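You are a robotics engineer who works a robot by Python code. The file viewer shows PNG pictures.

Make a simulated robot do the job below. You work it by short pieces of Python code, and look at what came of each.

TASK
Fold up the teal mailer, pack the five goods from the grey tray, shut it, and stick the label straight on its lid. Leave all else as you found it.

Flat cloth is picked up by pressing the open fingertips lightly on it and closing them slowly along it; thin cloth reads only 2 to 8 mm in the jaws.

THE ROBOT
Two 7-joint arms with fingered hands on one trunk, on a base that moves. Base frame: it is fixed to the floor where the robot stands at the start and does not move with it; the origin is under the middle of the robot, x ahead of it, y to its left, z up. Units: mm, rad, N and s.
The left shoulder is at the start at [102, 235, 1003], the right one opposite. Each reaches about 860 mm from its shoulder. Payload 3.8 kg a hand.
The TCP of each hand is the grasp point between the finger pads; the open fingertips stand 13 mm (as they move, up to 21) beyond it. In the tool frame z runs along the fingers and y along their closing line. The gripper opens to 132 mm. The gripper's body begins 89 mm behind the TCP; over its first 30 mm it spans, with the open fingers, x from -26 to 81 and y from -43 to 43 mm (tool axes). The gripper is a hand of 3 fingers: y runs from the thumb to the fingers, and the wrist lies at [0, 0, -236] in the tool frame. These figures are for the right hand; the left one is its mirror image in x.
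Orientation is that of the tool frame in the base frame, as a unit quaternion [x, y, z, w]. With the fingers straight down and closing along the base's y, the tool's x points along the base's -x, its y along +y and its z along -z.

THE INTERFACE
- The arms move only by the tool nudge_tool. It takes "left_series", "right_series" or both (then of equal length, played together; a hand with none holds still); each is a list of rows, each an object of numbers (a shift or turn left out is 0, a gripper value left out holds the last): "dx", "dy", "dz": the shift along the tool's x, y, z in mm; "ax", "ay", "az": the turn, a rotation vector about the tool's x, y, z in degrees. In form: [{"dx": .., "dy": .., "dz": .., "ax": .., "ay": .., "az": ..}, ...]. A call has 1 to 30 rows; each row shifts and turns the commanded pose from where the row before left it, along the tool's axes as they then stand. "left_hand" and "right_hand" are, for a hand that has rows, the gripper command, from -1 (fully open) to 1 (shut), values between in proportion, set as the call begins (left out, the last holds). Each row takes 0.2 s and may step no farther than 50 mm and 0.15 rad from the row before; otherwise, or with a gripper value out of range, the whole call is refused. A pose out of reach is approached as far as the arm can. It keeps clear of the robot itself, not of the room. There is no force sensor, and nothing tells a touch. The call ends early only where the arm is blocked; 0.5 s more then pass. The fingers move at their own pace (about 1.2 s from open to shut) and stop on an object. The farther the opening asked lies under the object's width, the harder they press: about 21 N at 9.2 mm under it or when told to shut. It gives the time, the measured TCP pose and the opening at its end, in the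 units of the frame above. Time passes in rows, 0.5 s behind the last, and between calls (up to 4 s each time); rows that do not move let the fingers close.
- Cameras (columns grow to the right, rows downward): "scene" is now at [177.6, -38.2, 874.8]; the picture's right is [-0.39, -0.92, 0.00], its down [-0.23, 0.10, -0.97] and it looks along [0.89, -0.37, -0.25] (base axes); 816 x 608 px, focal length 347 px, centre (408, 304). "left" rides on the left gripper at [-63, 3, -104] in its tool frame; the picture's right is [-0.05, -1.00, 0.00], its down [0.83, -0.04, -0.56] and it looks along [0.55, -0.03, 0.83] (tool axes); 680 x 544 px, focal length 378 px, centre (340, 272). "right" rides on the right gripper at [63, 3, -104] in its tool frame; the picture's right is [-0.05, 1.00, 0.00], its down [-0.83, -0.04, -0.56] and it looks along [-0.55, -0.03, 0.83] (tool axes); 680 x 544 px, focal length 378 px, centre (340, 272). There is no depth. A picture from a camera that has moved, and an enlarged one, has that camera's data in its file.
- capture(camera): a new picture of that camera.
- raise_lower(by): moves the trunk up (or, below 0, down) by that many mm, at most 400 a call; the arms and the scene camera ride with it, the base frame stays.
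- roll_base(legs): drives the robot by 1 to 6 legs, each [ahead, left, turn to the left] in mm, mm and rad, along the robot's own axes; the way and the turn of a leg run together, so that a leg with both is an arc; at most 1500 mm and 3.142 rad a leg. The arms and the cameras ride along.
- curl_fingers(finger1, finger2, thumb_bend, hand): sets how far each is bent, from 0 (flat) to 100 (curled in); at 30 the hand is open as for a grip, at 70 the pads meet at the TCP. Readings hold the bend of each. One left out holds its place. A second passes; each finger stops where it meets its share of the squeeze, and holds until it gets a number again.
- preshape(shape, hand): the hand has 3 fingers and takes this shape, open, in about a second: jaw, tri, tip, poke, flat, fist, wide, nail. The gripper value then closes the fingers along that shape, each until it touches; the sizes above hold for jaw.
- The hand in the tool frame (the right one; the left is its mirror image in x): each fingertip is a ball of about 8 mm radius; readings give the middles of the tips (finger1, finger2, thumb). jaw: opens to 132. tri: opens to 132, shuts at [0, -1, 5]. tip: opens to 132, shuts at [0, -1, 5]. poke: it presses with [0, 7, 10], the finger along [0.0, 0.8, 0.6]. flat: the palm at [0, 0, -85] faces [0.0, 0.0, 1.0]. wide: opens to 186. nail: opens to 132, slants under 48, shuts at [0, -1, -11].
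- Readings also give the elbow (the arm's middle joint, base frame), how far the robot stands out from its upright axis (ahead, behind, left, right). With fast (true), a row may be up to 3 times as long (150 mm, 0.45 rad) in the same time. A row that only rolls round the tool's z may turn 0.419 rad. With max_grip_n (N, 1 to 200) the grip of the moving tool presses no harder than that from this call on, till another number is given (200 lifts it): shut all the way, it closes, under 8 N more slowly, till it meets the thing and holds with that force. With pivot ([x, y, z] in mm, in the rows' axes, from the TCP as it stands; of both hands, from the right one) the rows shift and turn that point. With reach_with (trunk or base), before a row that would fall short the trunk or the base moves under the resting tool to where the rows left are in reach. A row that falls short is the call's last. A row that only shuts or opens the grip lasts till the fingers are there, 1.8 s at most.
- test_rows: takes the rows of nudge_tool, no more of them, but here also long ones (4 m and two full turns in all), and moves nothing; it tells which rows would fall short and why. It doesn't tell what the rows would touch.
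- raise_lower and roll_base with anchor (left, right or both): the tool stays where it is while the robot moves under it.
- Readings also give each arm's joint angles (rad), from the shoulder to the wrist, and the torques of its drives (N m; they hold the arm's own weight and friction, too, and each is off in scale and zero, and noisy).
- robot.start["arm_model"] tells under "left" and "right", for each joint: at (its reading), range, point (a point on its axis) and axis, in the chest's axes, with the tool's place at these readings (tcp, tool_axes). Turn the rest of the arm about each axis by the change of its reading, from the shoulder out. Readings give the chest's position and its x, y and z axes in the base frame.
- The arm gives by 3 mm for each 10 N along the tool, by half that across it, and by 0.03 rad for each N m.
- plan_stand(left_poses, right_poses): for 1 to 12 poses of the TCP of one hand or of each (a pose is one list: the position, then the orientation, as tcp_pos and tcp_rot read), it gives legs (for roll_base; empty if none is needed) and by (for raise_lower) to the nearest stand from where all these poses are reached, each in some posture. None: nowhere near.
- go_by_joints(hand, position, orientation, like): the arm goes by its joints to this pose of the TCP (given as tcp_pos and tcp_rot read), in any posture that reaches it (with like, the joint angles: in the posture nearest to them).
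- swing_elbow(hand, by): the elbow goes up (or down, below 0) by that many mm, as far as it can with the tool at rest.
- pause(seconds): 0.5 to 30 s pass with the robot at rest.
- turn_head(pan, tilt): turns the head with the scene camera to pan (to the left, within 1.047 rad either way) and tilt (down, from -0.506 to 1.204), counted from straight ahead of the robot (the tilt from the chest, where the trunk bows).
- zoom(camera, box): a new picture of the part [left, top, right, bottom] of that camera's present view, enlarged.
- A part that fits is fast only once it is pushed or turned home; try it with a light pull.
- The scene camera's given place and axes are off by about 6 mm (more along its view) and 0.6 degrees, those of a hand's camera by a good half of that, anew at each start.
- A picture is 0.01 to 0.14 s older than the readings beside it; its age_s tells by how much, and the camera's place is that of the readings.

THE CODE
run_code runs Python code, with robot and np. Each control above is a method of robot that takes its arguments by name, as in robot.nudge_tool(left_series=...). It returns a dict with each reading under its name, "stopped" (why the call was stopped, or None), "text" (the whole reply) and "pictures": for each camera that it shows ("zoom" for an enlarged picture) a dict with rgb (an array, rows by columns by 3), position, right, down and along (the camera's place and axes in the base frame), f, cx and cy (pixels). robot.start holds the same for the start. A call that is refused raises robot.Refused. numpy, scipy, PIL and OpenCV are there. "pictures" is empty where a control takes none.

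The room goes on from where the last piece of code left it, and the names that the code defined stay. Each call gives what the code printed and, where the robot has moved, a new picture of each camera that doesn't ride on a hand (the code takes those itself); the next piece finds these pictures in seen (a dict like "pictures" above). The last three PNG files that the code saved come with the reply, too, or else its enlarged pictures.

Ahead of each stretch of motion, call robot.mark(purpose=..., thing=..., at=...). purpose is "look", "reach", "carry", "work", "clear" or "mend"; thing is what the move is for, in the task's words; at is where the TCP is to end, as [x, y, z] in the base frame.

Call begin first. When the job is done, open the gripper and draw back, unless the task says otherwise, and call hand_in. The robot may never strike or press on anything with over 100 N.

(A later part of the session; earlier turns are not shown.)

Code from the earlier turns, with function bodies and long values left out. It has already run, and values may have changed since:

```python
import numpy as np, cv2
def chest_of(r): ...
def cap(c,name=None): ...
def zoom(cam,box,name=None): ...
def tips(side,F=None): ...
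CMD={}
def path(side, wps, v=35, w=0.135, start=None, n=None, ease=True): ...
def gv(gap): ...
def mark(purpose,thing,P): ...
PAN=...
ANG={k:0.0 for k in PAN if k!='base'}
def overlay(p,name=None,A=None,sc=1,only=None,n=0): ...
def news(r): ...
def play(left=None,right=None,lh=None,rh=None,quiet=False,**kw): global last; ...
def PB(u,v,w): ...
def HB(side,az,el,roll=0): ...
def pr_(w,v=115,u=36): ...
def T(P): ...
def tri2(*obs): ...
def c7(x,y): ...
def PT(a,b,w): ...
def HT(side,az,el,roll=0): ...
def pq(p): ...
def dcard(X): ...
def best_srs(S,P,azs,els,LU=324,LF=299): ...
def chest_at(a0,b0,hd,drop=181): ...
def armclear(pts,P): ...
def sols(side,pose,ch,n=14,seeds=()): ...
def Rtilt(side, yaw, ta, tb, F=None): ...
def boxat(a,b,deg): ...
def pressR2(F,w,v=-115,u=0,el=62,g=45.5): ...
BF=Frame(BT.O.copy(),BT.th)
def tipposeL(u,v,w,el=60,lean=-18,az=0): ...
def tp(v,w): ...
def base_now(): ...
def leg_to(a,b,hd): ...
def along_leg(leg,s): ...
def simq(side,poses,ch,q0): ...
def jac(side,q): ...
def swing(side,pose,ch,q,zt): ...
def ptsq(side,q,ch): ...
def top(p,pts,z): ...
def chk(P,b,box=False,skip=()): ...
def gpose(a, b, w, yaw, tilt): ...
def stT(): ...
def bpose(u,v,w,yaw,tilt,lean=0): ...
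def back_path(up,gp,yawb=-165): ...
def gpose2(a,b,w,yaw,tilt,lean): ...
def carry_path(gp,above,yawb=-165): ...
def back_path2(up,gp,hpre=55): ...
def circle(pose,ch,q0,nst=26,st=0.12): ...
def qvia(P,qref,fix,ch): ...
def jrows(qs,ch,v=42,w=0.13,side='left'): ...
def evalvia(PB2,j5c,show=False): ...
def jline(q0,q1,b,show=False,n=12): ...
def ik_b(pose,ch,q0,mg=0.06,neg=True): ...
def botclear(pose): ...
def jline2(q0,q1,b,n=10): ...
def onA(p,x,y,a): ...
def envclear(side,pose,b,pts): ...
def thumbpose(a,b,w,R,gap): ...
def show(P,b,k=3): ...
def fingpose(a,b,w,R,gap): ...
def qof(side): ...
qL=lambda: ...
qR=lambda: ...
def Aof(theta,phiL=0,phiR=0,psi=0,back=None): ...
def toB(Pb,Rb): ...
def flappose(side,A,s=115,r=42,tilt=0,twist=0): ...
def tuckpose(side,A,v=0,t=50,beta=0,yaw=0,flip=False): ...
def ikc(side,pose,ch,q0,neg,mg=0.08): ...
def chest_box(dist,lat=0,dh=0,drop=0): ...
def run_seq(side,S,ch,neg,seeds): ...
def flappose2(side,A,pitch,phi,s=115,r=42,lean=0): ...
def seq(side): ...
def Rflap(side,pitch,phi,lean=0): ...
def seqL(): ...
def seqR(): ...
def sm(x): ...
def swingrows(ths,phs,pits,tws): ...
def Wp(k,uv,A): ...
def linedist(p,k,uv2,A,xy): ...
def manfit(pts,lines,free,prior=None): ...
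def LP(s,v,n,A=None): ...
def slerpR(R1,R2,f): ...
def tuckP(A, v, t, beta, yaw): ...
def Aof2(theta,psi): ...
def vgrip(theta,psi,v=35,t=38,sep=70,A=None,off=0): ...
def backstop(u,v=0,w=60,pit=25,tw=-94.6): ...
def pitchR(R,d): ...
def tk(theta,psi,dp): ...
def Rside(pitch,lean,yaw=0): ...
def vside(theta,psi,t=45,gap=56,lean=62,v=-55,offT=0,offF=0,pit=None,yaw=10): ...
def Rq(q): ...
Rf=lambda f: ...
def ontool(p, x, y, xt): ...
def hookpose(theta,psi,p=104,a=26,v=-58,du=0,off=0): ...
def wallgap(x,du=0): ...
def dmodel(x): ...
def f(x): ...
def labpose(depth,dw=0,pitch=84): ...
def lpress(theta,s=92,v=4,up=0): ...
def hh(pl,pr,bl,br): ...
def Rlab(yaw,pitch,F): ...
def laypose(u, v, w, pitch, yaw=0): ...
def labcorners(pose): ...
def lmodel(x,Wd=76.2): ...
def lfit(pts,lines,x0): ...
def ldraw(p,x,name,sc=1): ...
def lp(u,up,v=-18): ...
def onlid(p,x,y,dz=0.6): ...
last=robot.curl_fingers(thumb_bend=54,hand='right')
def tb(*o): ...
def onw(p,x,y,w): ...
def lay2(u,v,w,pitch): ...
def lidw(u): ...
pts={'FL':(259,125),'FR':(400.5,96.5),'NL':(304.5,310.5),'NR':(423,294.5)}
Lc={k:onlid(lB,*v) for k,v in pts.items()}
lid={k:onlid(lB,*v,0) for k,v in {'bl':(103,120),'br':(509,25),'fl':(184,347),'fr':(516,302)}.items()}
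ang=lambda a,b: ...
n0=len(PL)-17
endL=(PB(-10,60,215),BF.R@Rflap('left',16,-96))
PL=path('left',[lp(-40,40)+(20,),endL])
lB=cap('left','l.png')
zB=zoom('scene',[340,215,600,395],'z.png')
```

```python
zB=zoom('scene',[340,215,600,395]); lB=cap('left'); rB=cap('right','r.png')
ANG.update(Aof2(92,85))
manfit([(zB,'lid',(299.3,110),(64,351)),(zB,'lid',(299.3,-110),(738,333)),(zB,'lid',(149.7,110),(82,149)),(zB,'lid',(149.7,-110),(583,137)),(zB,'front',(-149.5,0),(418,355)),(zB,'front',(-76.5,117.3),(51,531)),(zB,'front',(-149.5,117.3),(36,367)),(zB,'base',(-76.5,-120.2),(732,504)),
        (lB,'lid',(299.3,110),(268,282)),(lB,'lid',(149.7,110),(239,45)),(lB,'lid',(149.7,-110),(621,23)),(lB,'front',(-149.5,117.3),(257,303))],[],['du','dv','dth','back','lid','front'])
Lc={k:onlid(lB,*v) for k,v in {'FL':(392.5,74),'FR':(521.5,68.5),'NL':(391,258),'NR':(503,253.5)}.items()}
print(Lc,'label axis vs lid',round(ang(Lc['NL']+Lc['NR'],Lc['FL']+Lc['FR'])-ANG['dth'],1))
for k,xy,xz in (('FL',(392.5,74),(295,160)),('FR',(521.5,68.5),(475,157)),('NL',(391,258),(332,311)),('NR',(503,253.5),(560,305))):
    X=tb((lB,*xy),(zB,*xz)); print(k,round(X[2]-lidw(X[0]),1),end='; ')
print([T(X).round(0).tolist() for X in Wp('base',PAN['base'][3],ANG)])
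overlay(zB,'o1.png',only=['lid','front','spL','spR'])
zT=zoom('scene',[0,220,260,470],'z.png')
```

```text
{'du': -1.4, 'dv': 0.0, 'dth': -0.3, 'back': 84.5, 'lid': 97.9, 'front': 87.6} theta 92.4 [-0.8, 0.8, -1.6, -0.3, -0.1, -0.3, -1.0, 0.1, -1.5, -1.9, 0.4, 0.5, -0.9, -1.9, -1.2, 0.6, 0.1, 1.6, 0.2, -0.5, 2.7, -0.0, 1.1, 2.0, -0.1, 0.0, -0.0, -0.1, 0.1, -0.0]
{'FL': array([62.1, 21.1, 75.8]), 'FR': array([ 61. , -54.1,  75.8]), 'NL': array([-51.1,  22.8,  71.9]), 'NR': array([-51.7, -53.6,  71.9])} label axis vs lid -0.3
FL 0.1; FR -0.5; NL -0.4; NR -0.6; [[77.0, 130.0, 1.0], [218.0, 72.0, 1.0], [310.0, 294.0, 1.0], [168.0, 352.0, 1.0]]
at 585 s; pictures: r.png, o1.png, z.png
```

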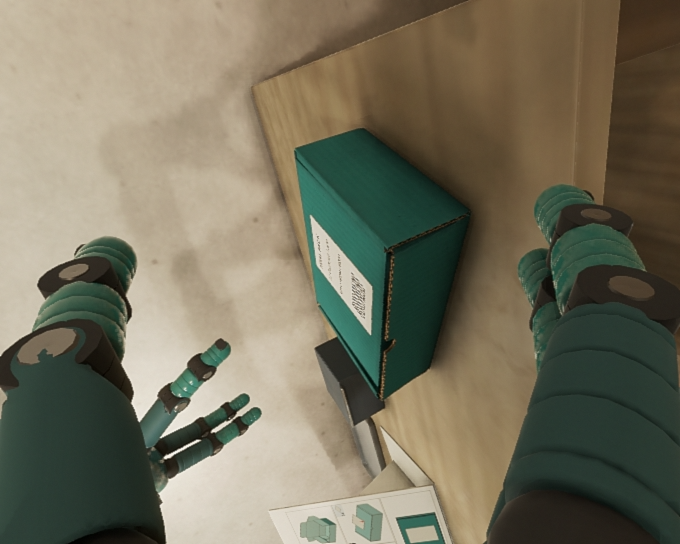

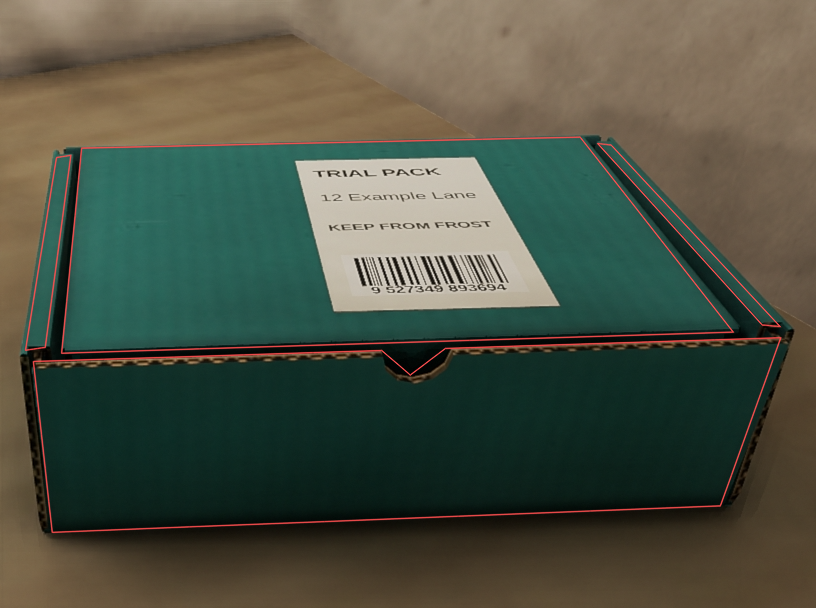

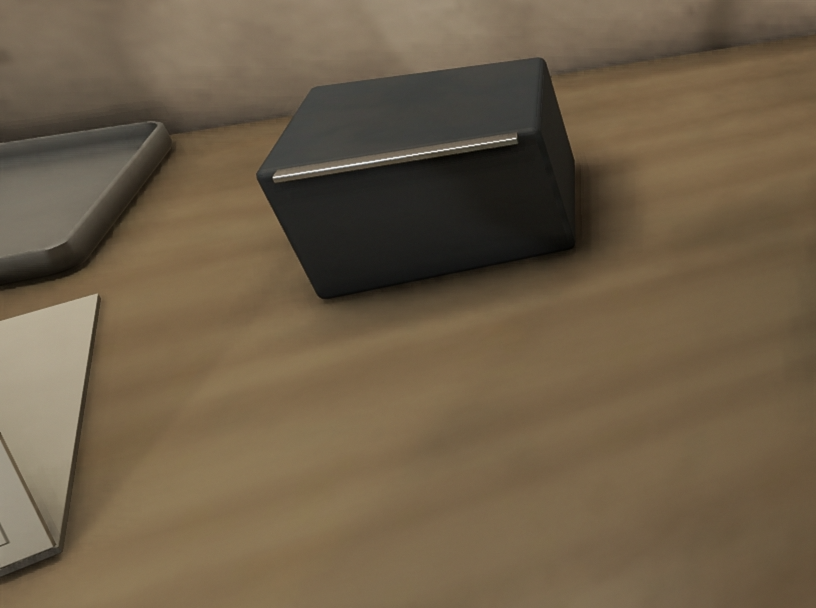

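Request:
hand_in()

```text
Handed in.
```

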